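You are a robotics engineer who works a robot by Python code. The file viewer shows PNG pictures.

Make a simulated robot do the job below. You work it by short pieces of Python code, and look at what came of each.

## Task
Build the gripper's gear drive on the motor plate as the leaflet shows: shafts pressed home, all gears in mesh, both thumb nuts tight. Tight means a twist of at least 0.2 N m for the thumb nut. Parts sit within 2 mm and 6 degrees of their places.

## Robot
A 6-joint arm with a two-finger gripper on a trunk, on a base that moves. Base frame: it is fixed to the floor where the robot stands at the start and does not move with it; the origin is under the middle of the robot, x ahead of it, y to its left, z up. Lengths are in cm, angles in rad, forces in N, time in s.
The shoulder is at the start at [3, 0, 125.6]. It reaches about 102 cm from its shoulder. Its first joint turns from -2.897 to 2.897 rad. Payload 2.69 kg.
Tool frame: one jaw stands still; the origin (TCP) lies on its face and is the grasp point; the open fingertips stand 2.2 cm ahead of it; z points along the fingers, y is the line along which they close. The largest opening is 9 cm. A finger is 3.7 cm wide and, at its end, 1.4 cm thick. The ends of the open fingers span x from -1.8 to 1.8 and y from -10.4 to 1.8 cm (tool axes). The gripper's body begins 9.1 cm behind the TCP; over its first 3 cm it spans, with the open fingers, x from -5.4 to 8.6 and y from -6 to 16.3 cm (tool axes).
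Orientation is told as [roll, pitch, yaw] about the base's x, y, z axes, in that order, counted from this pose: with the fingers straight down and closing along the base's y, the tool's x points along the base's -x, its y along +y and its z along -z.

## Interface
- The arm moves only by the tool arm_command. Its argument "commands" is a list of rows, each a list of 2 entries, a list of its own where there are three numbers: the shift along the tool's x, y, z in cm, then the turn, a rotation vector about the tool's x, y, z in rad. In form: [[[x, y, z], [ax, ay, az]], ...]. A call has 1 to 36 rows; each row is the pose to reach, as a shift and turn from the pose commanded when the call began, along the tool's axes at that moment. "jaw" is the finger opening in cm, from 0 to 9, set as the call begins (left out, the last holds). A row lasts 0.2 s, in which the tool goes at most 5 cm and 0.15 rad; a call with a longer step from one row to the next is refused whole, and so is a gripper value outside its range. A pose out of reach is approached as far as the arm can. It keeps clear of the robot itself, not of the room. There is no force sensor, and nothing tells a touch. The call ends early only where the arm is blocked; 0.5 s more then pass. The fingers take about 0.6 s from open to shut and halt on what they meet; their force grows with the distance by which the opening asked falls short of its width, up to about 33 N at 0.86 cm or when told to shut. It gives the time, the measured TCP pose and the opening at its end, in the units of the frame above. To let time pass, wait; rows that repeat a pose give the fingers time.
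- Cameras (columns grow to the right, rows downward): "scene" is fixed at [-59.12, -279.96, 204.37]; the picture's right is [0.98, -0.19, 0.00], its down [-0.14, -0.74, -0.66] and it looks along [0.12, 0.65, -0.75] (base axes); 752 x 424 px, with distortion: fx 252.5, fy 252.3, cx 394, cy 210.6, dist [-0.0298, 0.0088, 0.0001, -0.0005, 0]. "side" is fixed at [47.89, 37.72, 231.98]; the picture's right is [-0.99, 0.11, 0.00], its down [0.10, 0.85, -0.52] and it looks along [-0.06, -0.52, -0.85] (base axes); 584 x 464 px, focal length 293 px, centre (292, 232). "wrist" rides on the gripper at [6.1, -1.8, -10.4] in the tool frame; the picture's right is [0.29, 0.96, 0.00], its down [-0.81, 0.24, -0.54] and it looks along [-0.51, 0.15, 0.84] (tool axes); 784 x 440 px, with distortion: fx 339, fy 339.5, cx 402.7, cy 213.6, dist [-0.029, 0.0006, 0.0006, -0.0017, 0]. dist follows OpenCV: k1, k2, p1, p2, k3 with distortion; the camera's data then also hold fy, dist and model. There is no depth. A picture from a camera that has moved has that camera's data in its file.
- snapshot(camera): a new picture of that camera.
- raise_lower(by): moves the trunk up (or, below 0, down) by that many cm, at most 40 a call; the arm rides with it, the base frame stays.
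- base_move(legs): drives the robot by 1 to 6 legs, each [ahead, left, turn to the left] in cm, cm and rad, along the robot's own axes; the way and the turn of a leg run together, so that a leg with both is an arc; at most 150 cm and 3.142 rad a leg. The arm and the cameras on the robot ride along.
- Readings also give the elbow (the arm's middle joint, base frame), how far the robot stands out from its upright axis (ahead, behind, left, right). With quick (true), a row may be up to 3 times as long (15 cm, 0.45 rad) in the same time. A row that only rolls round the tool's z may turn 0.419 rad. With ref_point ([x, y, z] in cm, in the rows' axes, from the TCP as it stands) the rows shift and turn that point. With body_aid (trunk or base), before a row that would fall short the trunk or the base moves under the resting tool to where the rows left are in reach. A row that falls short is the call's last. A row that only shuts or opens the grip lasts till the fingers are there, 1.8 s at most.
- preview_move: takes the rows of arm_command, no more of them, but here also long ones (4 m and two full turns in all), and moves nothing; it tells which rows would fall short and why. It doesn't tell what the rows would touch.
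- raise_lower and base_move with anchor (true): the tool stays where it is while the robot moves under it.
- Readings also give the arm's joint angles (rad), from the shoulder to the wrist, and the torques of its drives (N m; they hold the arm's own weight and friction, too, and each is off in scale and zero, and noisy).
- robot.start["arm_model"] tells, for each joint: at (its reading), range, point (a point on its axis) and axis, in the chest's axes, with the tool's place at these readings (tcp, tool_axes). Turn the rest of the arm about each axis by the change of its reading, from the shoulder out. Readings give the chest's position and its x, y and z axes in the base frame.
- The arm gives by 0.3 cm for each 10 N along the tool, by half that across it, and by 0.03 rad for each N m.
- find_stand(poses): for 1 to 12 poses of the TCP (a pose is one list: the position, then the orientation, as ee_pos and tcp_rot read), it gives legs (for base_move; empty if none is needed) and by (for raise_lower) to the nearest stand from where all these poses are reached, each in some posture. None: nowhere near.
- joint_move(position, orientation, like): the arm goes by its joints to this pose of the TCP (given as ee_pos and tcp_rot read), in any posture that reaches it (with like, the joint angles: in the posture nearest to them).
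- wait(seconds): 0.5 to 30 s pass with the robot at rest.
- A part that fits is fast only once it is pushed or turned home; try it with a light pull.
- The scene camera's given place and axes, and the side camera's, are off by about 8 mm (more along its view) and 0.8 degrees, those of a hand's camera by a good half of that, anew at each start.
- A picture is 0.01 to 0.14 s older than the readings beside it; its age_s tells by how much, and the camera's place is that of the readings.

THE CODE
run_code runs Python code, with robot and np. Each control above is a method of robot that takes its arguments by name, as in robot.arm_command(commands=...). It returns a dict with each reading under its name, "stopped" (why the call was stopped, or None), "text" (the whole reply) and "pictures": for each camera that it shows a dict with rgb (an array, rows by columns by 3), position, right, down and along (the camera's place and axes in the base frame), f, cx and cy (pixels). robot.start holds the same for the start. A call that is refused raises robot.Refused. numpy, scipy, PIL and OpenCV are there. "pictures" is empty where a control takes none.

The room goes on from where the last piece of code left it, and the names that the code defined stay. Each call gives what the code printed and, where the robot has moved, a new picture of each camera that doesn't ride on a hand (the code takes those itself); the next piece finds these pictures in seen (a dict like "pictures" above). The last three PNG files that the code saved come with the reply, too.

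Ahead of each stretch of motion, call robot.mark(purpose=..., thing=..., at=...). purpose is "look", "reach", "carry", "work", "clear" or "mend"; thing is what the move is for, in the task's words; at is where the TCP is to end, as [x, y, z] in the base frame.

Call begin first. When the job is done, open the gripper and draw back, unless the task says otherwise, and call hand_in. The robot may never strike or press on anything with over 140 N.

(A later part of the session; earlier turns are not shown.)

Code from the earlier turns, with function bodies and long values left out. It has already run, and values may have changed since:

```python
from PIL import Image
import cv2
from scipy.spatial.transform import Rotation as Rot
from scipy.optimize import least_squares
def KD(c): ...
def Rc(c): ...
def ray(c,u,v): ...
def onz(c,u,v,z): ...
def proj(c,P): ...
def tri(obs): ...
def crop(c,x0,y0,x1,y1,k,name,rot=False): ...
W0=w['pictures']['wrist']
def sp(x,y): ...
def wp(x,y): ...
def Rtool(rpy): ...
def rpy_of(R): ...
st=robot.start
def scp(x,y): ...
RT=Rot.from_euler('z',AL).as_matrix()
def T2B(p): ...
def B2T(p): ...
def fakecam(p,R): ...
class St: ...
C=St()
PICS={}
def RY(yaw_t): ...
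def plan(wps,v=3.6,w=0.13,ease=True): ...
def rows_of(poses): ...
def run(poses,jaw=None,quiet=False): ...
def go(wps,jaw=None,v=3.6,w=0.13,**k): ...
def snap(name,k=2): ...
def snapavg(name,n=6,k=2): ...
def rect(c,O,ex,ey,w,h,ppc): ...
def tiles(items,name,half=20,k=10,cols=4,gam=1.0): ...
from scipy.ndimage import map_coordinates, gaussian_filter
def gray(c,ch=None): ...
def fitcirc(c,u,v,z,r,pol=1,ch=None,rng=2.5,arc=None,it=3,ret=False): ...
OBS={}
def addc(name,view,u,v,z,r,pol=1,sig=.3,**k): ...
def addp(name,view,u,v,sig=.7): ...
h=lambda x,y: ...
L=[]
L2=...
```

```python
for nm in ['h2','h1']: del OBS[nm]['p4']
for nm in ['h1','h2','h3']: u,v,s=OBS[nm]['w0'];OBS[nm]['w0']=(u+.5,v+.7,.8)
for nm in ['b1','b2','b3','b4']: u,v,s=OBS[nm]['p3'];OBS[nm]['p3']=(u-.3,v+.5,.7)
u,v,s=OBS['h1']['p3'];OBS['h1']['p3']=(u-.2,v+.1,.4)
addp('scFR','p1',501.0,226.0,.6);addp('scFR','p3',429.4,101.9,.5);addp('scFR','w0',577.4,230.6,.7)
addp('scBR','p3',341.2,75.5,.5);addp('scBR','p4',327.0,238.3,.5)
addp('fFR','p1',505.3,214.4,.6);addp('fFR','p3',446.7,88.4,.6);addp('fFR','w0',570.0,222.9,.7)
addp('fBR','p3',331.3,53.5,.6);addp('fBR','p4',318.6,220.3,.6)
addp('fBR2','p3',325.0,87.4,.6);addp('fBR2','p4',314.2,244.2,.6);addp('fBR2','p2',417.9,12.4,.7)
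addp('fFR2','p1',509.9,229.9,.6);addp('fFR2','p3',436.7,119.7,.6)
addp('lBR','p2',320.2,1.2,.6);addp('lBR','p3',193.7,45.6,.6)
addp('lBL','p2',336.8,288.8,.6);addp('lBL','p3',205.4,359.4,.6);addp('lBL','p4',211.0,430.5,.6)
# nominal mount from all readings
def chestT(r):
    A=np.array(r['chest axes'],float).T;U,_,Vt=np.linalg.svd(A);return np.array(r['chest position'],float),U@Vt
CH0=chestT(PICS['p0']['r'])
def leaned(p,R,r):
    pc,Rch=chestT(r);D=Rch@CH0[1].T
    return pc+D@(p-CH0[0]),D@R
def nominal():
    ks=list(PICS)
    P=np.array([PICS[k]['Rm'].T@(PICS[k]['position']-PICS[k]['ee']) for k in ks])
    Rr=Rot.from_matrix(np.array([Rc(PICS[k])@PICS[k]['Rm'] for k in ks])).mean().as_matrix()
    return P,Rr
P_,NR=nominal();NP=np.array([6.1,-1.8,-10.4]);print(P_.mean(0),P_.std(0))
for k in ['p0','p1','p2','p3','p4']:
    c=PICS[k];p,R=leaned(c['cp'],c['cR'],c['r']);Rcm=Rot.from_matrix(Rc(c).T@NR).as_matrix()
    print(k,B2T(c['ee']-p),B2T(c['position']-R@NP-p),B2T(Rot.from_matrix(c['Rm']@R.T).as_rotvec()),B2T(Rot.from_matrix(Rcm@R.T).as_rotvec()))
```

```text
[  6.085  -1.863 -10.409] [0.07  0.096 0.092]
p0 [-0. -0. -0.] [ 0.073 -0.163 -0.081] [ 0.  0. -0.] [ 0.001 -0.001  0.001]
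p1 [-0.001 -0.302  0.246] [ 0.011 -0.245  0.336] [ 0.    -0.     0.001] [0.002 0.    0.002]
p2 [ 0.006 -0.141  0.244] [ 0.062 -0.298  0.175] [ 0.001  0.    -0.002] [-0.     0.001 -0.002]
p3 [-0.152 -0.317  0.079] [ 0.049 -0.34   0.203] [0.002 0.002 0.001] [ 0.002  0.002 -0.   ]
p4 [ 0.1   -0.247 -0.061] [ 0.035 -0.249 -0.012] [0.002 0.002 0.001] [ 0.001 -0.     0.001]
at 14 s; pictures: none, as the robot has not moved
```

```python
from scipy.sparse import lil_matrix
class B: pass
B.X=np.zeros(6);B.off=np.zeros(6);B.V={};B.P={};B.zt=85.7;B.extra=None
KW,DW=KD(W0)
def pcam(q):
    x=q[...,0]/q[...,2];y=q[...,1]/q[...,2];r2=x*x+y*y;k1,k2,p1,p2,k3=DW;f=1+k1*r2+k2*r2*r2
    return np.stack([KW[0,0]*(x*f+2*p1*x*y+p2*(r2+2*x*x))+KW[0,2],KW[1,1]*(y*f+p1*(r2+2*y*y)+2*p2*x*y)+KW[1,2]],-1)
def mount(X): return NP+X[:3],NR@Rot.from_rotvec(X[3:]).as_matrix()
def camof(p,R,X=None,base=None):
    mp,mr=mount(B.X if X is None else X);c=dict(base if base is not None else W0);c['position']=p+R@mp;c['right'],c['down'],c['along']=mr@R.T;return c
def pose(k):
    c=PICS[k];d=B.V.get(k,np.zeros(6));return c['ee']+d[:3],Rot.from_rotvec(d[3:]).as_matrix()@c['Rm']
def cam(k): return camof(*pose(k),base=PICS[k])
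TEX={}
def solve(verbose=True):
    allo=dict(OBS);allo.update(TEX)
    names=[n for n in allo if len(allo[n])>=2]
    views=[k for k in PICS if any(k in allo[n] for n in names)]
    for n in names:
        if n not in B.P: B.P[n]=tri([(cam(k),u,v) for k,(u,v,s) in allo[n].items()])[0] if n not in TEX else onz(cam(list(allo[n])[0]),*list(allo[n].values())[0][:2],B.zt)
    nv=len(views);x0=np.r_[B.X,B.off,B.zt,np.concatenate([B.V.get(k,np.zeros(6)) for k in views]),np.concatenate([B.P[n] for n in names])]
    o=np.array([(views.index(k),i,u,v,s) for i,n in enumerate(names) for k,(u,v,s) in allo[n].items()]);vi=o[:,0].astype(int);pi=o[:,1].astype(int)
    ist=np.array([n in TEX for n in names]);iv=13;ip=13+6*nv
    EE=np.array([PICS[k]['ee'] for k in views]);RM=Rot.from_matrix(np.array([PICS[k]['Rm'] for k in views]))
    R2=Rot.from_matrix(np.array([Rc(PICS[k]).T@NR for k in views]));CP=np.array([PICS[k]['position'] for k in views])
    lc=[leaned(PICS[k]['cp'],PICS[k]['cR'],PICS[k]['r']) if 'cp' in PICS[k] else (PICS[k]['ee'],PICS[k]['Rm']) for k in views]
    wc=np.array([0. if ('cp' not in PICS[k] or PICS[k].get('contact')) else 1. for k in views])[:,None]
    P3=np.array([a for a,b in lc]);R3=Rot.from_matrix(np.array([b for a,b in lc]))
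    def f(x,parts=False):
        X=x[:6];V=x[iv:ip].reshape(-1,6);P=x[ip:].reshape(-1,3);mp,mr=mount(X)
        Rr=Rot.from_rotvec(V[:,3:])*RM;Rm=Rr.as_matrix();p=EE+V[:,:3]
        q=np.einsum('nji,nj->ni',Rm[vi],P[pi]-p[vi])-mp;e=(pcam(q@mr.T)-o[:,2:4]);en=e/o[:,4:5]
        m=np.linalg.norm(en,axis=1,keepdims=True)+1e-9;en=en*np.sqrt(4*np.log1p(m*m/4))/m
        pv=np.c_[V[:,:3]/.08,V[:,3:]/.0018,(p+Rm@NP-CP)/.08,(Rr*R2.inv()).as_rotvec()/.0018,wc*(p-P3-x[6:9])/[.07,.07,.12],wc*((Rr*R3.inv()).as_rotvec()-x[9:12])/.002]
        if parts: return e,pv
        return np.r_[en.ravel(),pv.ravel(),(P[ist,2]-x[12])/.01,X[:3]/.4,X[3:]/.008,x[6:9]/.3,x[9:12]/.003,(x[12]-85.7)/1,(B.extra(X,dict(zip(names,P))) if B.extra else [])]
    # gauss-newton with grouped finite differences
    x=x0.copy();no=len(o)
    for it in range(25):
        r0=f(x);J=np.zeros((len(r0),len(x)));eps=1e-6;nx=len(r0)-(2*no+18*nv+ist.sum())
        for j in range(13): d=np.zeros(len(x));d[j]=eps;J[:,j]=(f(x+d)-r0)/eps
        for a in range(6):
            d=np.zeros(len(x));d[iv+a:ip:6]=eps;g=(f(x+d)-r0)/eps
            J[np.arange(2*no),iv+6*np.repeat(vi,2)+a]=g[:2*no];J[2*no+np.arange(18*nv),iv+6*np.repeat(np.arange(nv),18)+a]=g[2*no:2*no+18*nv]
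        for a in range(3):
            d=np.zeros(len(x));d[ip+a::3]=eps;g=(f(x+d)-r0)/eps
            J[np.arange(2*no),ip+3*np.repeat(pi,2)+a]=g[:2*no];s0=2*no+18*nv;J[s0+np.arange(ist.sum()),ip+3*np.where(ist)[0]+a]=g[s0:s0+ist.sum()]
        if B.extra:
            for i in np.where(~ist)[0]:
                for a in range(3):
                    Pn=dict(zip(names,x[ip:].reshape(-1,3).copy()));e0=np.array(B.extra(x[:6],Pn));Pn[names[i]][a]+=eps;J[-len(e0):,ip+3*i+a]=(np.array(B.extra(x[:6],Pn))-e0)/eps
        import scipy.sparse as sps
        Js=sps.csr_matrix(J);H=(Js.T@Js).toarray();dx=-np.linalg.solve(H+1e-6*np.eye(len(x)),Js.T@r0);a=1
        while a>.01 and (f(x+a*dx)**2).sum()>(r0**2).sum(): a/=2
        x+=a*dx
        if abs(dx[:ip]).max()<3e-4: break
    cov=np.linalg.inv(H+1e-6*np.eye(len(x)));sd=np.sqrt(np.diag(cov))
    B.X=x[:6];B.off=x[6:12];B.zt=x[12]
    for i,k in enumerate(views): B.V[k]=x[iv+6*i:iv+6*i+6]
    for i,n in enumerate(names): B.P[n]=x[ip+3*i:ip+3*i+3]
    e,pv=f(x,True);B.err={(names[b],views[a]):ee for a,b,ee in zip(vi,pi,e)}
    print('mount',B.X[:3],'+-',sd[:3],'rot',B.X[3:]*1000,'+-',sd[3:6]*1000,'off',B2T(B.off[:3]),'table',round(B.zt,3),'prior rms',np.sqrt((pv**2).mean(0)).reshape(6,3).mean(1))
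    print('px rms hand',np.sqrt((e[~ist[pi]]**2).mean()),'tex',np.median(abs(e[ist[pi]])) if ist.any() else None,ist.sum(),'bad',[(k,np.round(v,1)) for k,v in B.err.items() if k[0] in OBS and abs(v).max()>1])
    if verbose:
        for i,n in enumerate(names):
            if n in OBS: print(' ',n,B2T(B.P[n]),sd[ip+3*i:ip+3*i+3])
solve()
def topview(c,n0,n1,t0,t1,z,ppc):
    # rows: n decreasing downward; columns: t decreasing to the right (as the robot sees it)
    return rect(c,T2B([n1,t1,z]),T2B([0,-1,0]),T2B([-1,0,0]),t1-t0,n1-n0,ppc)
ims=[topview(cam(k),33,93,-62,0,B.zt,12) for k in ['p1','p2','p3','p4']]
def hp(im): g=im.astype(np.float32).mean(2);return np.clip(128+25*(gaussian_filter(g,1.5)-gaussian_filter(g,9)),0,255).astype(np.uint8)
Image.fromarray(np.vstack([np.hstack([hp(i) for i in ims[:2]]),np.hstack([hp(i) for i in ims[2:]])])).save('a.png')
```

```text
mount [-0.023  0.251  0.   ] +- [0.16  0.228 0.4  ] rot [ 3.018 -1.399 -7.694] +- [3.536 3.646 2.993] off [ 0.007 -0.254  0.15 ] table 85.7 prior rms [0.676 0.332 0.533 0.305 0.503 0.288]
px rms hand 0.13378045421531312 tex None 0 bad []
  h3 [ 50.5   -22.089  91.498] [0.157 0.121 0.426]
  h2 [ 50.478 -17.257  91.541] [0.159 0.126 0.425]
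  h1 [ 50.471 -13.607  91.555] [0.162 0.132 0.428]
  b1 [60.905  2.109 87.495] [0.19  0.323 0.513]
  b2 [60.849  6.481 87.504] [0.199 0.366 0.525]
  b3 [60.767 11.172 87.61 ] [0.21  0.419 0.539]
  b4 [60.724 14.943 87.511] [0.219 0.463 0.551]
  y2 [ 59.526 -40.652  89.15 ] [0.218 0.247 0.592]
  n1 [ 77.614 -39.091  86.851] [0.363 0.289 0.528]
  s2 [ 52.976 -44.73   90.677] [0.161 0.159 0.51 ]
  scFR [ 46.674 -26.536  86.132] [0.145 0.13  0.438]
  scBR [ 54.292 -26.597  86.434] [0.153 0.149 0.438]
  fFR [ 45.549 -27.917  85.616] [0.144 0.128 0.438]
  fBR [ 55.46  -27.877  85.675] [0.153 0.154 0.445]
  fBR2 [ 55.432 -25.186  86.   ] [0.154 0.143 0.43 ]
  fFR2 [ 45.545 -25.209  85.956] [0.156 0.15  0.478]
  lBR [ 65.927 -25.596  86.249] [0.185 0.171 0.474]
  lBL [65.941 16.76  86.021] [0.219 0.405 0.527]
at 14 s; pictures: a.png
```

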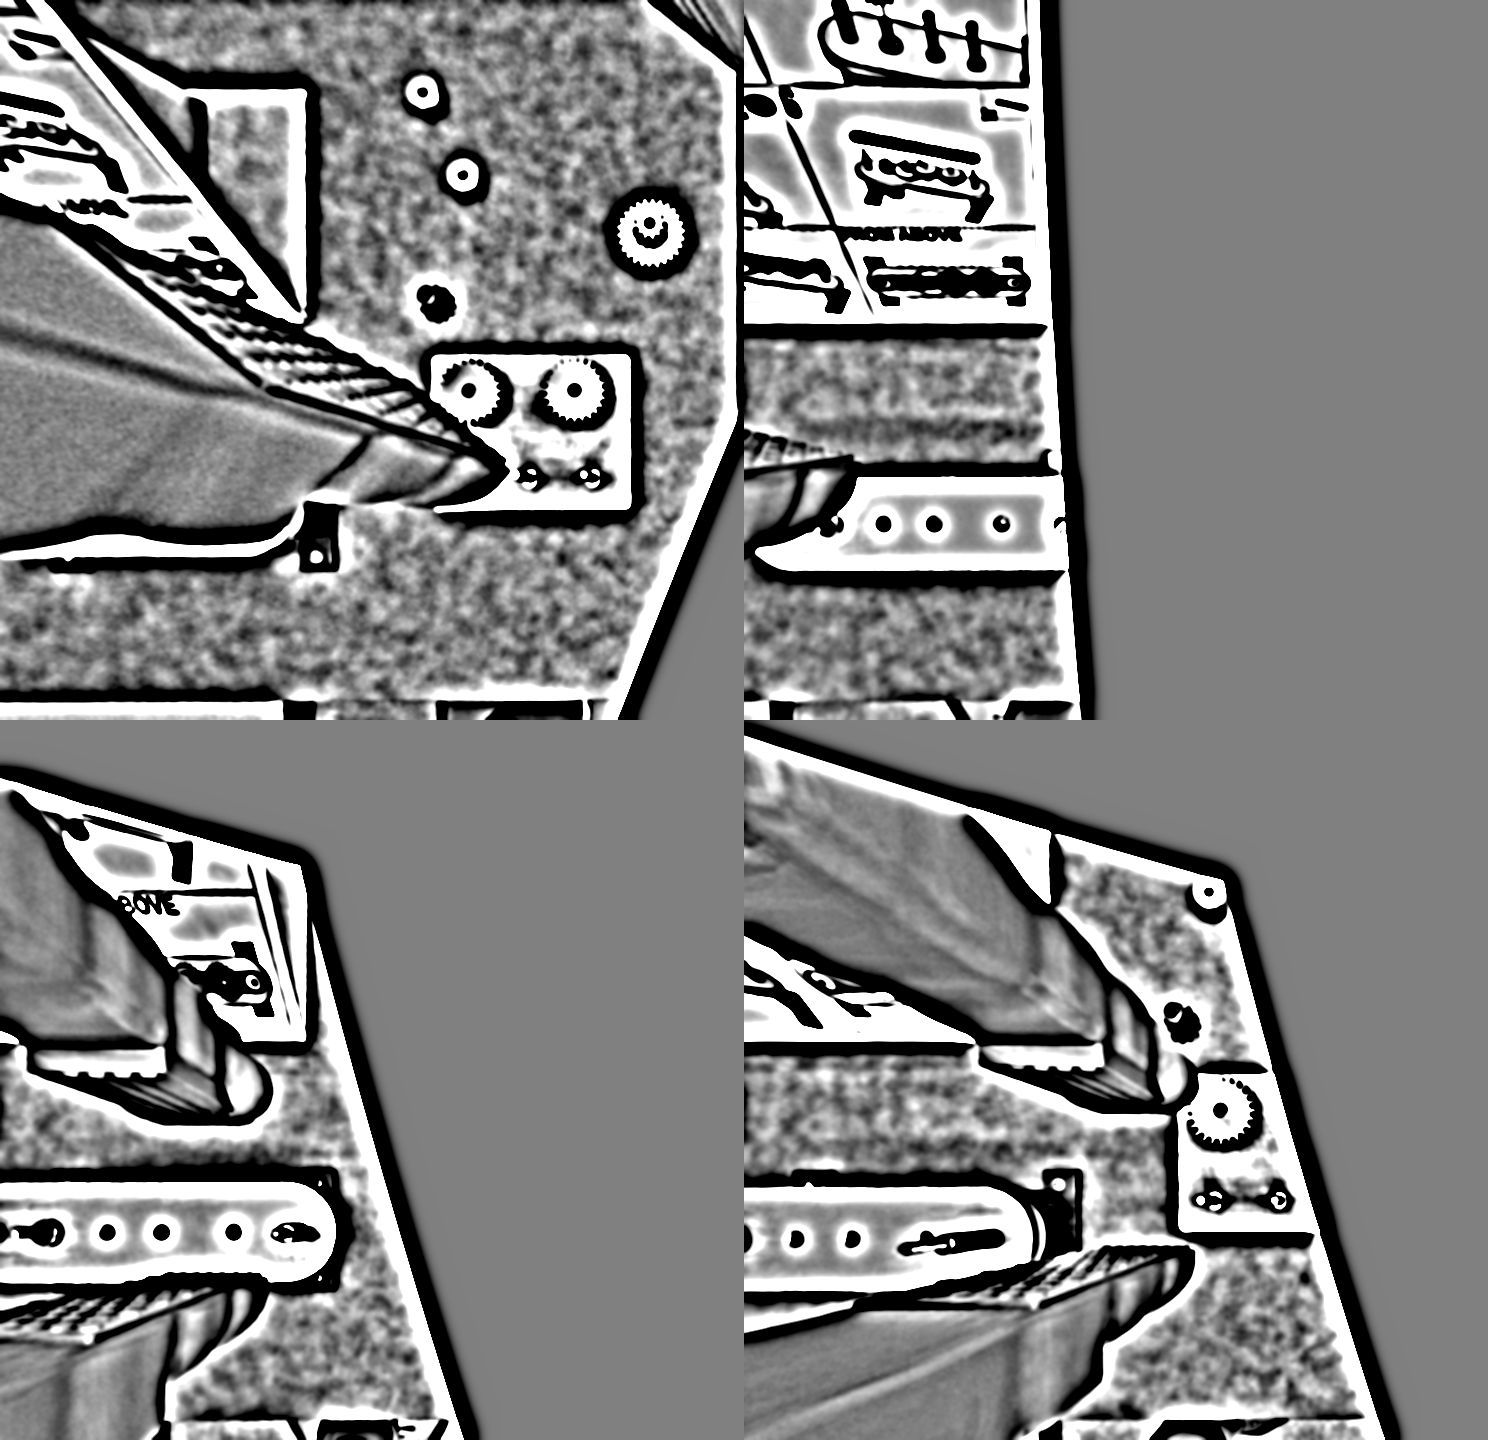

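```python
PPC=12;N0,N1,T0_,T1_=34,93,-61,27
def tablehp(k):
    c=cam(k);im=PICS[k].get('f32',PICS[k]['rgb'].astype(np.float32));s=im.sum(2)+1
    sm=gaussian_filter(im,(.7,.7,0));m=((sm[...,1]>1.25*sm[...,0])&(sm[...,1]>.92*sm[...,2])&(sm[...,1]<1.15*sm[...,2])&(sm[...,1]>55)).astype(np.uint8)
    m[:3]=0;m[-3:]=0;m[:,:3]=0;m[:,-3:]=0
    m=cv2.erode(m,np.ones((9,9),np.uint8))
    X,Y=np.meshgrid(np.arange((T1_-T0_)*PPC)/PPC+T0_,np.arange((N1-N0)*PPC)/PPC+N0)
    P=np.stack([Y,X,0*X+B.zt],-1)@RT.T;q=(P-c['position'])@Rc(c).T;ok=(q[...,2]>1)&(np.hypot(q[...,0],q[...,1])<1.6*q[...,2]);q[~ok]=[0,0,1]
    uv=pcam(q).astype(np.float32);uv[~ok]=-50
    g=cv2.remap(np.log(s).astype(np.float32),uv[...,0],uv[...,1],cv2.INTER_CUBIC);M=cv2.remap(m,uv[...,0],uv[...,1],cv2.INTER_NEAREST).astype(np.float32)
    gb=lambda a,sg:cv2.GaussianBlur(a,(0,0),sg)
    H=gb(g*M,1.5)/(gb(M,1.5)+1e-6)-gb(g*M,5)/(gb(M,5)+1e-6)
    H=np.clip(H,-.02,.02)*M
    # foreshortening: px per cm along the worst direction
    d=np.linalg.norm(P-c['position'],axis=-1);res=339*(c['position'][2]-B.zt)/d/d
    return H.astype(np.float32),M*(res>3.2),res
REF={}
def texmatch(k,hw=18,sr=9,step=3.):
    H,M,res=tablehp(k);c=cam(k);n=0;sh=[]
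    for a in np.arange(N0+3,N1-3,step):
        for b in np.arange(T0_+3,T1_-3,step):
            i,j=int(round((a-N0)*PPC)),int(round((b-T0_)*PPC));key='T%d_%d'%(a,b)
            if M[i-hw:i+hw+1,j-hw:j+hw+1].mean()<.93: continue
            if key not in REF:
                REF[key]=(k,H[i-hw:i+hw+1,j-hw:j+hw+1].copy());u,v=proj(c,T2B([a,b,B.zt]))[0];TEX[key]={k:(u,v,.4)};continue
            if REF[key][0]==k: continue
            R_=cv2.matchTemplate(H[i-hw-sr:i+hw+sr+1,j-hw-sr:j+hw+sr+1],REF[key][1],cv2.TM_CCOEFF_NORMED);y,x=np.unravel_index(R_.argmax(),R_.shape)
            if R_[y,x]<.6 or min(x,y)==0 or max(x,y)==2*sr: continue
            pk=lambda l,m,r_:(l-r_)/(2*(l-2*m+r_))
            dy=(y-sr+pk(*R_[y-1:y+2,x]))/PPC;dx=(x-sr+pk(*R_[y,x-1:x+2]))/PPC
            u,v=proj(c,T2B([a+dy,b+dx,B.zt]))[0];TEX[key][k]=(u,v,.4);n+=1;sh.append((dy,dx))
    print(k,'matches',n,np.median(sh,0) if n else '')
for k in ['p4','p3','p1','p2','w0']: texmatch(k)
solve()
```

```text
p4 matches 0 
p3 matches 9 [0.008 0.101]
p1 matches 40 [-0.055 -0.059]
p2 matches 33 [-0.006  0.128]
w0 matches 38 [-0.203 -0.016]
mount [-0.116  0.212 -0.029] +- [0.092 0.096 0.372] rot [ 4.227 -3.111 -7.34 ] +- [1.347 1.239 2.598] off [ 0.01  -0.252  0.147] table 85.507 prior rms [0.684 0.395 0.555 0.297 0.541 0.333]
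px rms hand 0.14391728205418777 tex 0.08886352262925357 76 bad []
  h3 [ 50.505 -22.05   91.502] [0.087 0.091 0.386]
  h2 [ 50.482 -17.213  91.537] [0.093 0.099 0.386]
  h1 [ 50.478 -13.561  91.547] [0.099 0.107 0.388]
  b1 [60.926  2.232 87.365] [0.145 0.295 0.463]
  b2 [60.871  6.624 87.359] [0.154 0.336 0.468]
  b3 [60.789 11.339 87.449] [0.166 0.386 0.476]
  b4 [60.747 15.132 87.337] [0.176 0.426 0.482]
  y2 [ 59.537 -40.597  89.135] [0.109 0.141 0.456]
  n1 [ 77.541 -39.07   86.907] [0.184 0.166 0.411]
  s2 [ 52.987 -44.674  90.667] [0.087 0.094 0.408]
  scFR [ 46.664 -26.518  86.177] [0.086 0.095 0.402]
  scBR [ 54.289 -26.57   86.434] [0.091 0.111 0.398]
  fFR [ 45.54  -27.9    85.663] [0.087 0.093 0.401]
  fBR [ 55.455 -27.854  85.682] [0.094 0.116 0.407]
  fBR2 [ 55.434 -25.157  85.987] [0.094 0.11  0.396]
  fFR2 [ 45.535 -25.19   85.992] [0.103 0.114 0.44 ]
  lBR [ 65.965 -25.558  86.163] [0.133 0.134 0.439]
  lBL [65.974 16.941 85.844] [0.176 0.355 0.423]
at 14 s; pictures: none, as the robot has not moved
```

```python
def offs(p):
    ks=[k for k in PICS if k in B.V and 'cp' in PICS[k] and not PICS[k].get('contact')]
    X=np.array([PICS[k]['cp']-p for k in ks]);Y=np.array([np.r_[pose(k)[0]-PICS[k]['cp'],Rot.from_matrix(pose(k)[1]@PICS[k]['cR'].T).as_rotvec()] for k in ks])
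    wt=1/np.sqrt(1+(np.linalg.norm(X,axis=1)/10)**2);A=np.c_[np.ones(len(X)),X]*wt[:,None]
    return np.linalg.solve(A.T@A+np.diag([0,20,20,20]),A.T@(Y*wt[:,None]))[0]
def cmd(pT,R):
    p=T2B(pT);o=offs(p);return p-o[:3],Rot.from_rotvec(-o[3:]).as_matrix()@R
def upd(k,verbose=False):
    o=offs(PICS[k]['cp']);c=PICS[k]
    B.V[k]=np.r_[c['cp']+o[:3]-c['ee'],Rot.from_matrix(Rot.from_rotvec(o[3:]).as_matrix()@c['cR']@c['Rm'].T).as_rotvec()]*.6
    texmatch(k);solve(verbose);p,R=pose(k);print('pose',k,B2T(p),'tilt',B2T(Rot.from_matrix(R@RY(np.pi/2).T).as_rotvec()))
zs=B.P['s2'][2]
s3=B2T(onz(cam('p4'),*OBS['s3']['p4'][:2],zs));s1=B2T(onz(cam('p1'),*OBS['s1']['p1'][:2],zs));print(s1,s3)
RW=RY(np.pi/2)
r=go([cmd([s3[0]-.65,s3[1],94.2],RW)],jaw=2.4)
c=snapavg('p5');upd('p5')
print(proj(cam('p5'),T2B(s3)))
```

```text
[ 53.012 -49.696  90.667] [ 52.98  -39.667  90.667]
t=14.7 T-pos [ 52.266 -39.486  94.44 ] meas-cmd [-0.082  0.122  0.299] rot [-0.001  0.005 -0.   ] jaw 2.48 stopped None
   q [0.321, 0.723, 0.0, 2.155, -0.002, 0.264, -1.895] tau [0.7, -14.66, -1.57, -5.09, 0.11, 0.1, -0.12] chest z 125.61
p5 matches 35 [-0.099  0.112]
mount [-0.094  0.259 -0.013] +- [0.082 0.084 0.371] rot [ 4.271 -3.237 -7.802] +- [1.208 1.068 2.425] off [-0.008 -0.222  0.157] table 85.599 prior rms [0.82  0.421 0.55  0.387 0.578 0.41 ]
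px rms hand 0.15034323613880293 tex 0.09080856333602583 79 bad []
pose p5 [ 52.307 -39.544  94.332] tilt [-0.     0.003  0.   ]
[[382.999 156.161]]
at 15 s; pictures: scene, side, p5.png
```

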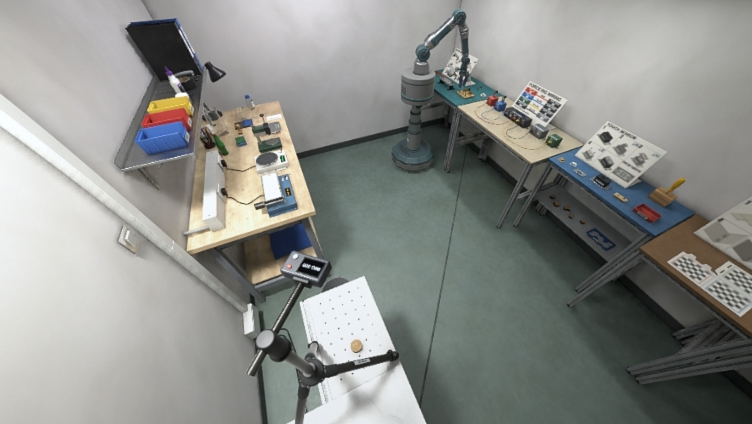

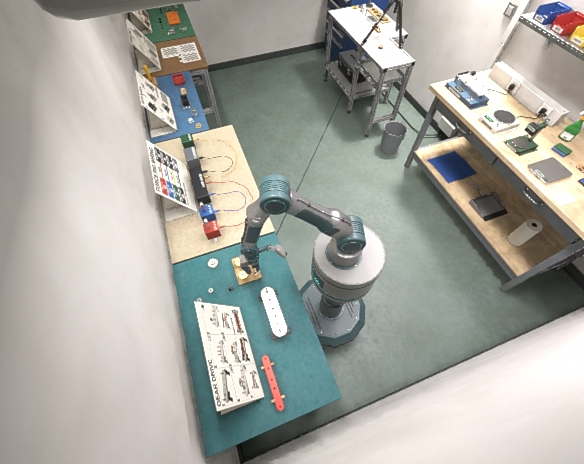

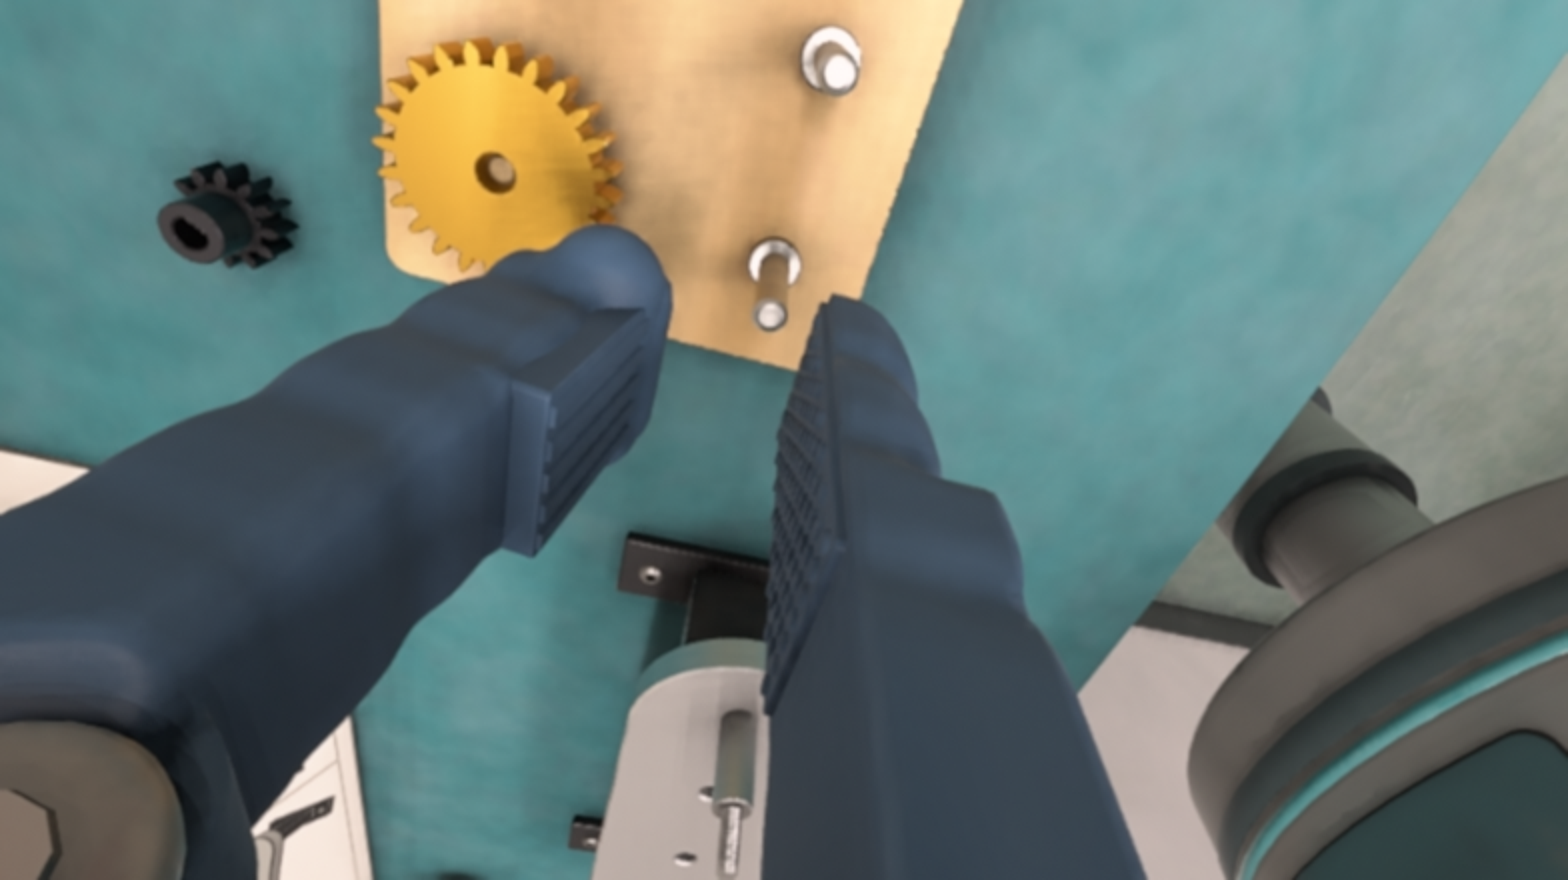

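```python
L=[addc('s3','p5',384.7,156.7,90.67,.33,1,ch=[1,0,-.3]),addc('s2','p5',419.7,36.6,90.67,.26,-1,ch=[0,0,1]),addc('y2','p5',247.3,86,89.1,.42),addp('scBR','p5',325.3,287.3,.7)]
L+=[addc('c3','p5',387.3,131.5,87.6,.55,-1,ch=[0,0,1],arc=(150,30)),addc('c3','p4',371.8,112.8,87.6,.55,-1,ch=[0,0,1],arc=(150,30)),addc('c2','p5',415.3,29.5,87.6,.55,-1,ch=[0,0,1],arc=(120,0)),addc('c2','p4',389.3,40.3,87.6,.55,-1,ch=[0,0,1],arc=(150,30)),addc('c2','p1',415.8,132.4,87.6,.55,-1,ch=[0,0,1],arc=(150,30)),addc('c1','p1',399.5,92.2,87.6,.55,-1,ch=[0,0,1],arc=(150,30))]
L+=[addc('pin','p5',95.3,115.8,87.9,.8,-1,ch=[1,0,0],arc=(200,70)),addc('pin','p4',165.7,100.2,87.9,.8,-1,ch=[1,0,0],arc=(200,70))]
tiles(L,'a.png',half=20,k=8,cols=6,gam=.8)
solve()
TC=camof(np.zeros(3),np.eye(3))
def onx(u,v,x): d=ray(TC,u,v);return TC['position']+d*(x-TC['position'][0])/d[0]
def ony(u,v,y): d=ray(TC,u,v);return TC['position']+d*(y-TC['position'][1])/d[1]
for x in (1.5,1.8):
  for o,pp in [(9,[(96,322),(156,322),(197,515)]),(4.5,[(405,348),(446,360),(444,527)]),(2.48,[(512,378),(547,393),(533,556)])]:
    print(x,o,[onx(*h(*p),x) for p in pp])
print('fixed',[ony(*h(*p),0) for p in [(822,305),(835,545),(765,695),(780,430)]])
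```

```text
s3 p5 [384.616 156.888   0.401   0.184]
s2 p5 [419.451  35.994   0.285   0.224]
y2 p5 [247.329  86.149   0.447   0.079]
c3 p5 [386.93  132.285   0.65    0.105]
c3 p4 [371.928 112.532   0.643   0.07 ]
c2 p5 [415.086  29.737   0.648   0.08 ]
c2 p4 [389.232  40.56    0.635   0.066]
c2 p1 [415.794 132.19    0.658   0.065]
c1 p1 [399.53   92.229   0.663   0.088]
pin p5 [ 96.725 115.702   0.711   0.111]
pin p4 [166.645 100.079   0.734   0.264]
mount [-0.093  0.261 -0.014] +- [0.082 0.084 0.371] rot [ 4.274 -3.256 -7.858] +- [1.192 1.063 2.423] off [-0.008 -0.222  0.157] table 85.601 prior rms [0.822 0.426 0.554 0.37  0.578 0.426]
px rms hand 0.1518558363323781 tex 0.08878175144104716 79 bad []
  h3 [ 50.443 -22.094  91.565] [0.078 0.084 0.385]
  h2 [ 50.423 -17.267  91.6  ] [0.085 0.092 0.384]
  h1 [ 50.421 -13.623  91.61 ] [0.091 0.099 0.386]
  b1 [60.853  2.126 87.434] [0.135 0.286 0.46 ]
  b2 [60.799  6.504 87.432] [0.145 0.327 0.465]
  b3 [60.719 11.203 87.525] [0.157 0.376 0.473]
  b4 [60.678 14.981 87.416] [0.166 0.415 0.478]
  y2 [ 59.425 -40.634  89.28 ] [0.093 0.12  0.423]
  n1 [ 77.395 -39.107  86.994] [0.169 0.155 0.408]
  s2 [ 52.894 -44.689  90.822] [0.074 0.082 0.392]
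  s3 [ 52.903 -39.658  90.679] [0.08  0.118 0.441]
  scFR [ 46.607 -26.553  86.265] [0.08  0.089 0.399]
  scBR [ 54.221 -26.579  86.405] [0.08  0.1   0.386]
  fFR [ 45.485 -27.931  85.752] [0.081 0.088 0.398]
  fBR [ 55.376 -27.889  85.76 ] [0.084 0.109 0.404]
  fBR2 [ 55.358 -25.199  86.068] [0.084 0.102 0.393]
  fFR2 [ 45.481 -25.227  86.078] [0.098 0.11  0.437]
  lBR [ 65.871 -25.602  86.222] [0.123 0.124 0.437]
  lBL [65.886 16.747 85.954] [0.164 0.339 0.419]
  c3 [ 52.908 -39.637  87.337] [0.083 0.139 0.527]
  c2 [ 52.924 -44.674  87.559] [0.074 0.082 0.396]
  pin [ 67.359 -36.603  87.741] [0.124 0.142 0.402]
1.5 9 [array([ 1.5  , -7.607, -4.244]), array([ 1.5  , -7.214, -4.005]), array([ 1.5  , -5.125, -6.405])]
1.5 4.5 [array([ 1.5  , -4.998, -3.373]), array([ 1.5  , -4.519, -3.417]), array([ 1.5  , -3.432, -5.986])]
1.5 2.48 [array([ 1.5  , -3.754, -3.462]), array([ 1.5  , -3.309, -3.598]), array([ 1.5  , -2.641, -6.105])]
1.8 9 [array([ 1.8  , -7.203, -4.655]), array([ 1.8  , -6.836, -4.432]), array([ 1.8  , -4.886, -6.671])]
1.8 4.5 [array([ 1.8  , -4.768, -3.842]), array([ 1.8  , -4.321, -3.883]), array([ 1.8  , -3.306, -6.281])]
1.8 2.48 [array([ 1.8  , -3.607, -3.925]), array([ 1.8  , -3.192, -4.052]), array([ 1.8  , -2.568, -6.392])]
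fixed [array([1.852, 0.   , 0.49 ]), array([ 1.8  ,  0.   , -5.473]), array([-0.974, -0.   , -5.207]), array([-0.931,  0.   ,  0.714])]
at 15 s; pictures: a.png
```

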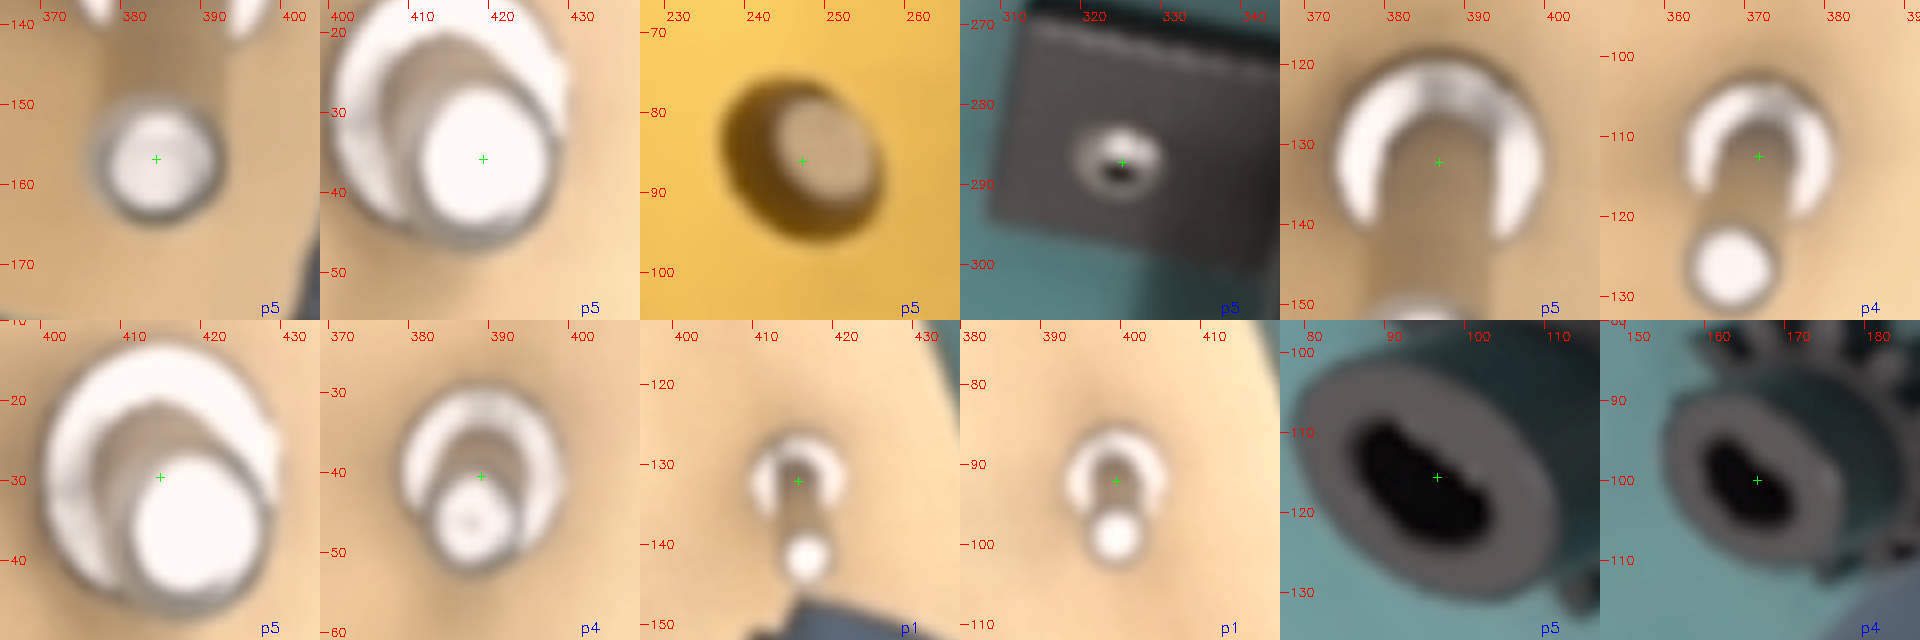

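```python
def sym(pa,pb):
    da=ray(TC,*h(*pa));db=ray(TC,*h(*pb));o=TC['position']
    A=np.array([[da[0],db[0]],[da[1],-db[1]],[da[2],-db[2]]]);s=np.linalg.lstsq(A,[-2*o[0],0,0],rcond=None)[0];return o+s[0]*da,o+s[1]*db
for o,pa,pb,pc in [(9,(156,322),(197,515),(185,215)),(4.5,(446,360),(444,527),(522,272)),(2.48,(547,393),(533,556),(645,310))]:
    a,b=sym(pa,pb);cc=onx(*h(*pc),a[0]);print(o,a,b,cc,'tilt',np.degrees(np.arctan2(cc[1]-a[1],cc[2]-a[2])))
a,b=sym((835,545),(765,695));print('fixed',a,b,onx(*h(822,305),a[0]))
crop(PICS['p5'],230,90,480,380,5,'a.png')
```

```text
9 [ 1.371 -7.376 -3.822] [-1.371 -7.409 -3.851] [ 1.371 -8.971 -1.201] tilt -31.324152439574963
4.5 [ 1.349 -4.619 -3.183] [-1.349 -4.628 -3.187] [ 1.349 -4.752 -0.213] tilt -2.557852795447039
2.48 [ 1.356 -3.366 -3.381] [-1.356 -3.34  -3.374] [ 1.356 -2.775 -0.443] tilt 11.37252460551811
fixed [ 1.354  0.163 -4.949] [-1.353  0.084 -4.924] [1.354 0.185 1.799]
at 15 s; pictures: a.png
```

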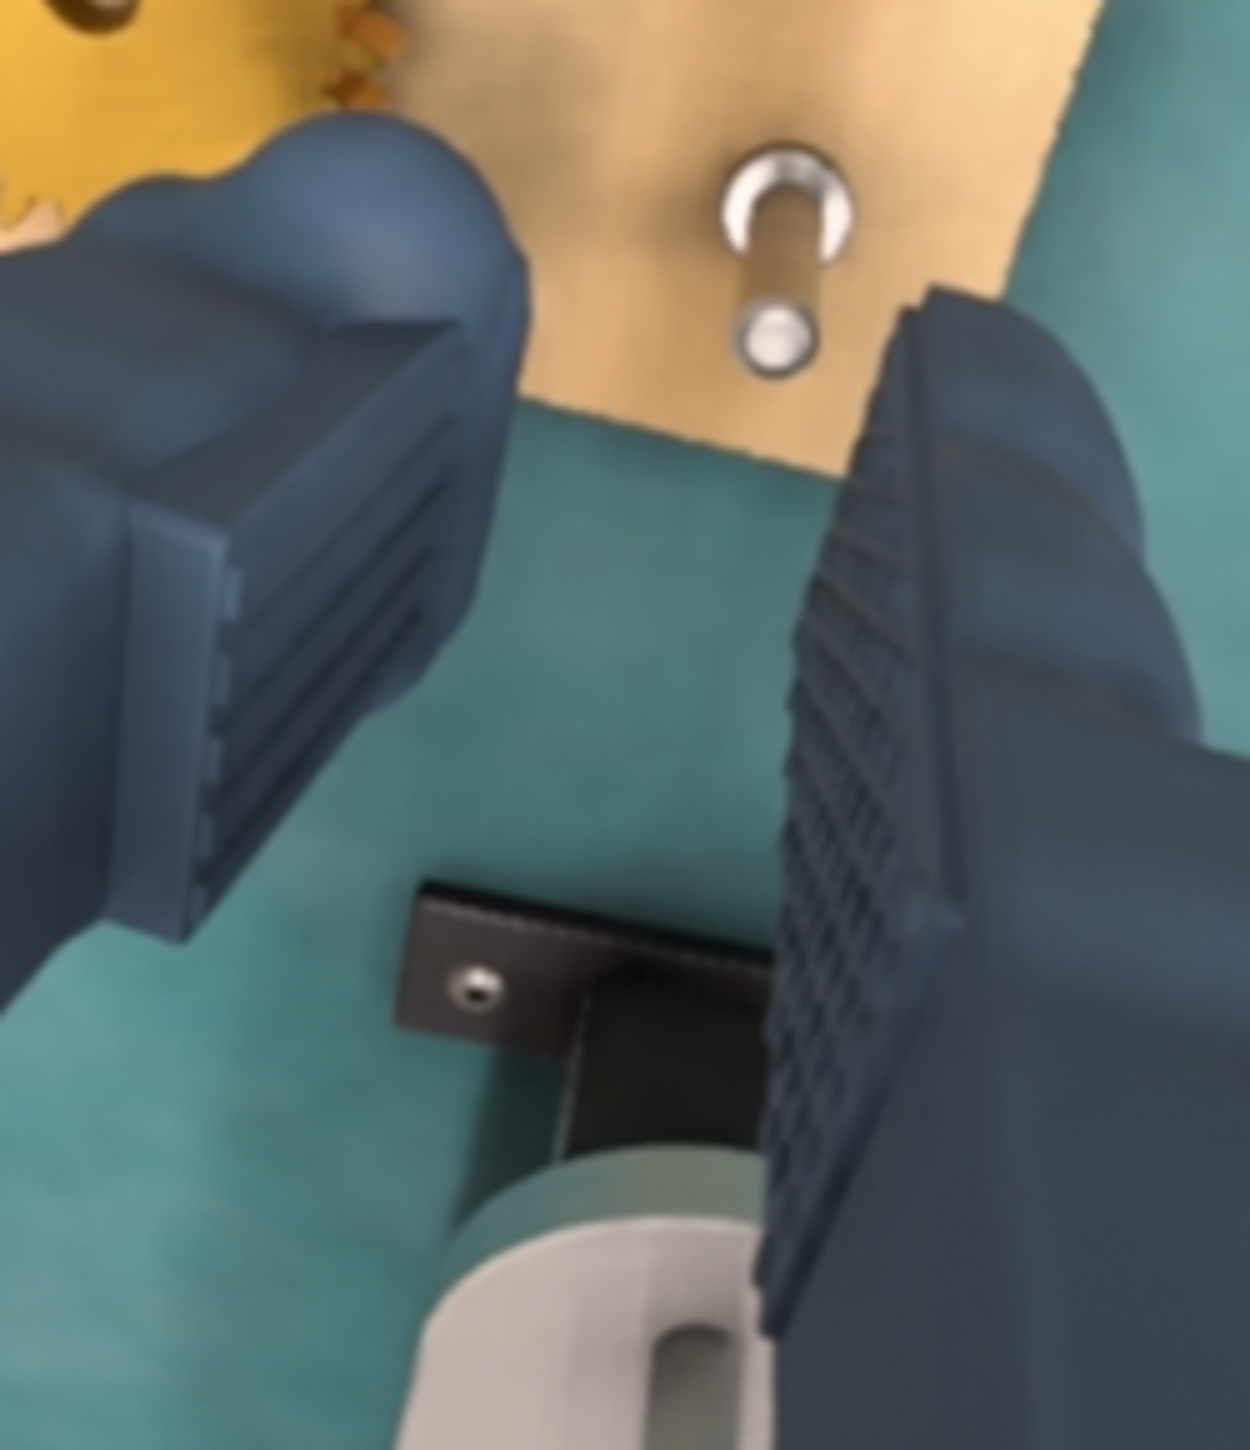

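```python
def fmask(k):
    im=gaussian_filter(PICS[k]['rgb'].astype(np.float32),(.6,.6,0));m=((im[...,2]>im[...,1]*1.12)&(im[...,2]>im[...,0]*1.2)).astype(np.uint8)
    m=cv2.morphologyEx(m,cv2.MORPH_CLOSE,np.ones((5,5),np.uint8));return m
padp={9:[(-7.39,-3.835),(-8.971,-1.201)],4.5:[(-4.623,-3.185),(-4.752,-.213)],2.48:[(-3.353,-3.378),(-2.775,-.443)]}
def r2(a): return np.array([[np.cos(a),np.sin(a)],[-np.sin(a),np.cos(a)]])
def ff(x):
    Hh=x[:2];return np.concatenate([((np.array(padp[4.5])-Hh)@r2(a).T+Hh-np.array(padp[o])).ravel() for o,a in [(9,x[2]),(2.48,x[3])]])
s=least_squares(ff,[-4.7,-8.9,-.5,.24]);print(s.x,s.fun);HG=s.x[:2];ang={'p1':s.x[2],'p2':s.x[2],'p3':0,'p5':s.x[3]}
ys=np.arange(-9,-3,.02);zs_=np.arange(-4,4,.02);Yg,Zg=np.meshgrid(ys,zs_)
out=[]
for x in (0,.6,1.2,1.6):
    ok=np.ones(Yg.shape,bool)
    for k,a in ang.items():
        m=fmask(k);Q=(np.stack([Yg,Zg],-1)-HG)@r2(a).T+HG
        for sx in (x,-x):
            P=np.concatenate([np.full(Yg.shape+(1,),sx),Q],-1);uv=pcam((P-TC['position'])@Rc(TC).T);u=np.round(uv[...,0]).astype(int);v=np.round(uv[...,1]).astype(int)
            ins=(u>=0)&(u<784)&(v>=0)&(v<440);ok&=~ins|(m[np.clip(v,0,439),np.clip(u,0,783)]>0)
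    out.append(ok)
im=np.zeros(Yg.shape+(3,),np.uint8)
for i,o in enumerate(out): im[o]=60*(i+1)
im=cv2.resize(im,None,fx=2,fy=2,interpolation=cv2.INTER_NEAREST)
for y in range(-9,-2): cv2.line(im,(int((y+9)*100),0),(int((y+9)*100),799),(255,0,0),1);cv2.putText(im,str(y),(int((y+9)*100)+2,14),0,.5,(255,255,0),1)
for z in range(-4,4): cv2.line(im,(0,int((z+4)*100)),(599,int((z+4)*100)),(255,0,0),1);cv2.putText(im,str(z),(2,int((z+4)*100)+14),0,.5,(255,255,0),1)
Image.fromarray(im).save('a.png')
Image.fromarray(np.vstack([fmask(k)*255 for k in ['p1','p3','p5']])).save('b.png')
```

```text
[-4.825 -8.95  -0.5    0.227] [-0.02   0.042  0.024 -0.045  0.02   0.    -0.016 -0.01 ]
at 15 s; pictures: a.png, b.png
```

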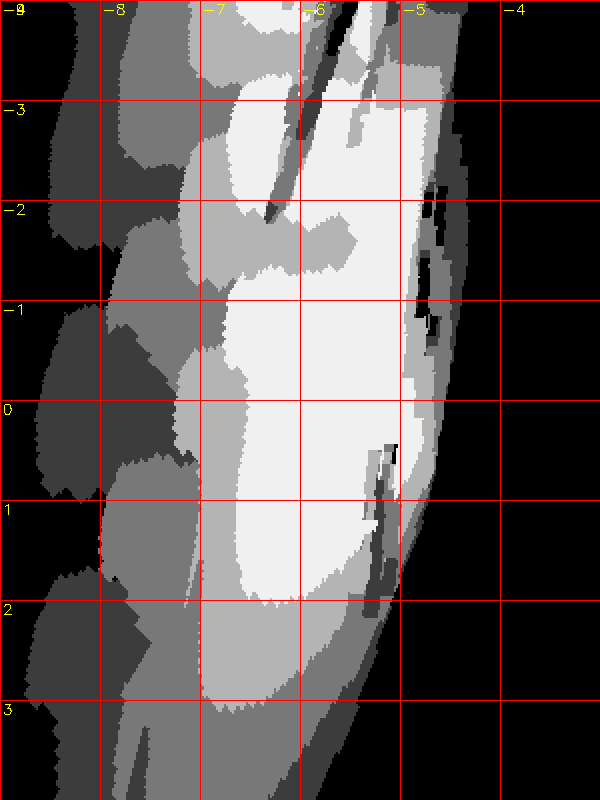

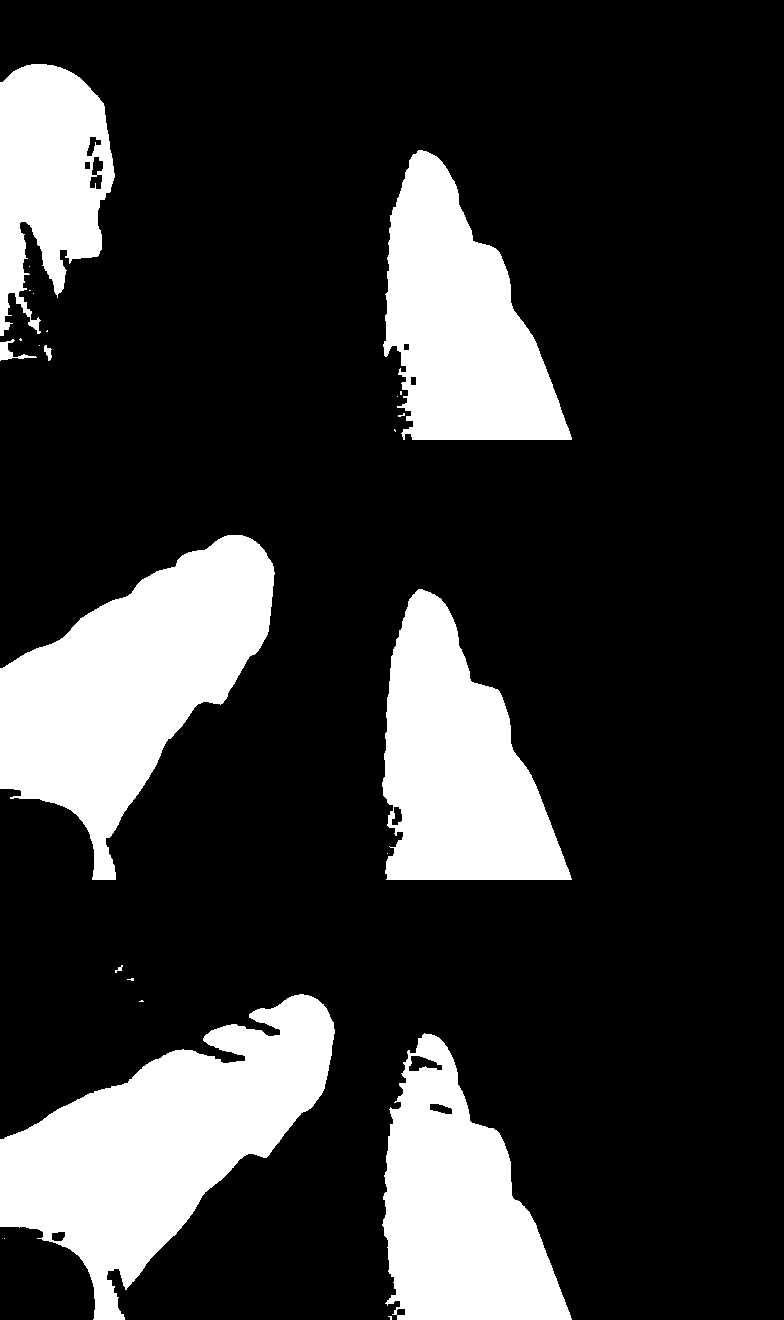

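```python
def rel(dT,dyaw=0,base=None):
    p,R=base or (C.p,C.R);return p+T2B(dT),Rot.from_euler('z',dyaw).as_matrix()@R
def grip(jaw,n=1): return run([(C.p,C.R)]*n,jaw=jaw)
p5=B2T(pose('p5')[0]);tg=np.array([52.905-.4-.04,-39.65,90.3]);d=tg-p5
Rg=Rot.from_rotvec(T2B([0,-.003,0])).as_matrix()@C.R
r=go([(rel([d[0]-.14,d[1],-1.3])[0],Rg),(rel([d[0]-.14,d[1],d[2]+.6])[0],Rg),(rel(d)[0],Rg)],jaw=1.5,v=1.2)
c=snapavg('p6');upd('p6')
print(proj(cam('p6'),B.P['s3']))
```

```text
t=15.9 T-pos [ 52.213 -39.576  90.19 ] meas-cmd [-0.289  0.14   0.083] rot [-0.004 -0.001 -0.   ] jaw 1.52 stopped None
   q [0.323, 0.824, 0.0, 2.131, -0.003, 0.178, -1.894] tau [-0.19, -15.58, -1.53, -4.0, -0.06, 0.03, -0.08] chest z 125.57
p6 matches 27 [-0.158  0.15 ]
mount [-0.132  0.277 -0.04 ] +- [0.077 0.077 0.371] rot [ 3.9   -3.341 -6.676] +- [1.083 0.968 2.335] off [-0.066 -0.198  0.141] table 85.628 prior rms [0.854 0.511 0.571 0.373 1.002 0.458]
px rms hand 0.15086269232160726 tex 0.09274930470155596 79 bad []
pose p6 [ 52.36  -39.616  90.198] tilt [-0.002 -0.003  0.   ]
[[380.486 206.672]]
at 16 s; pictures: scene, side, p6.png
```

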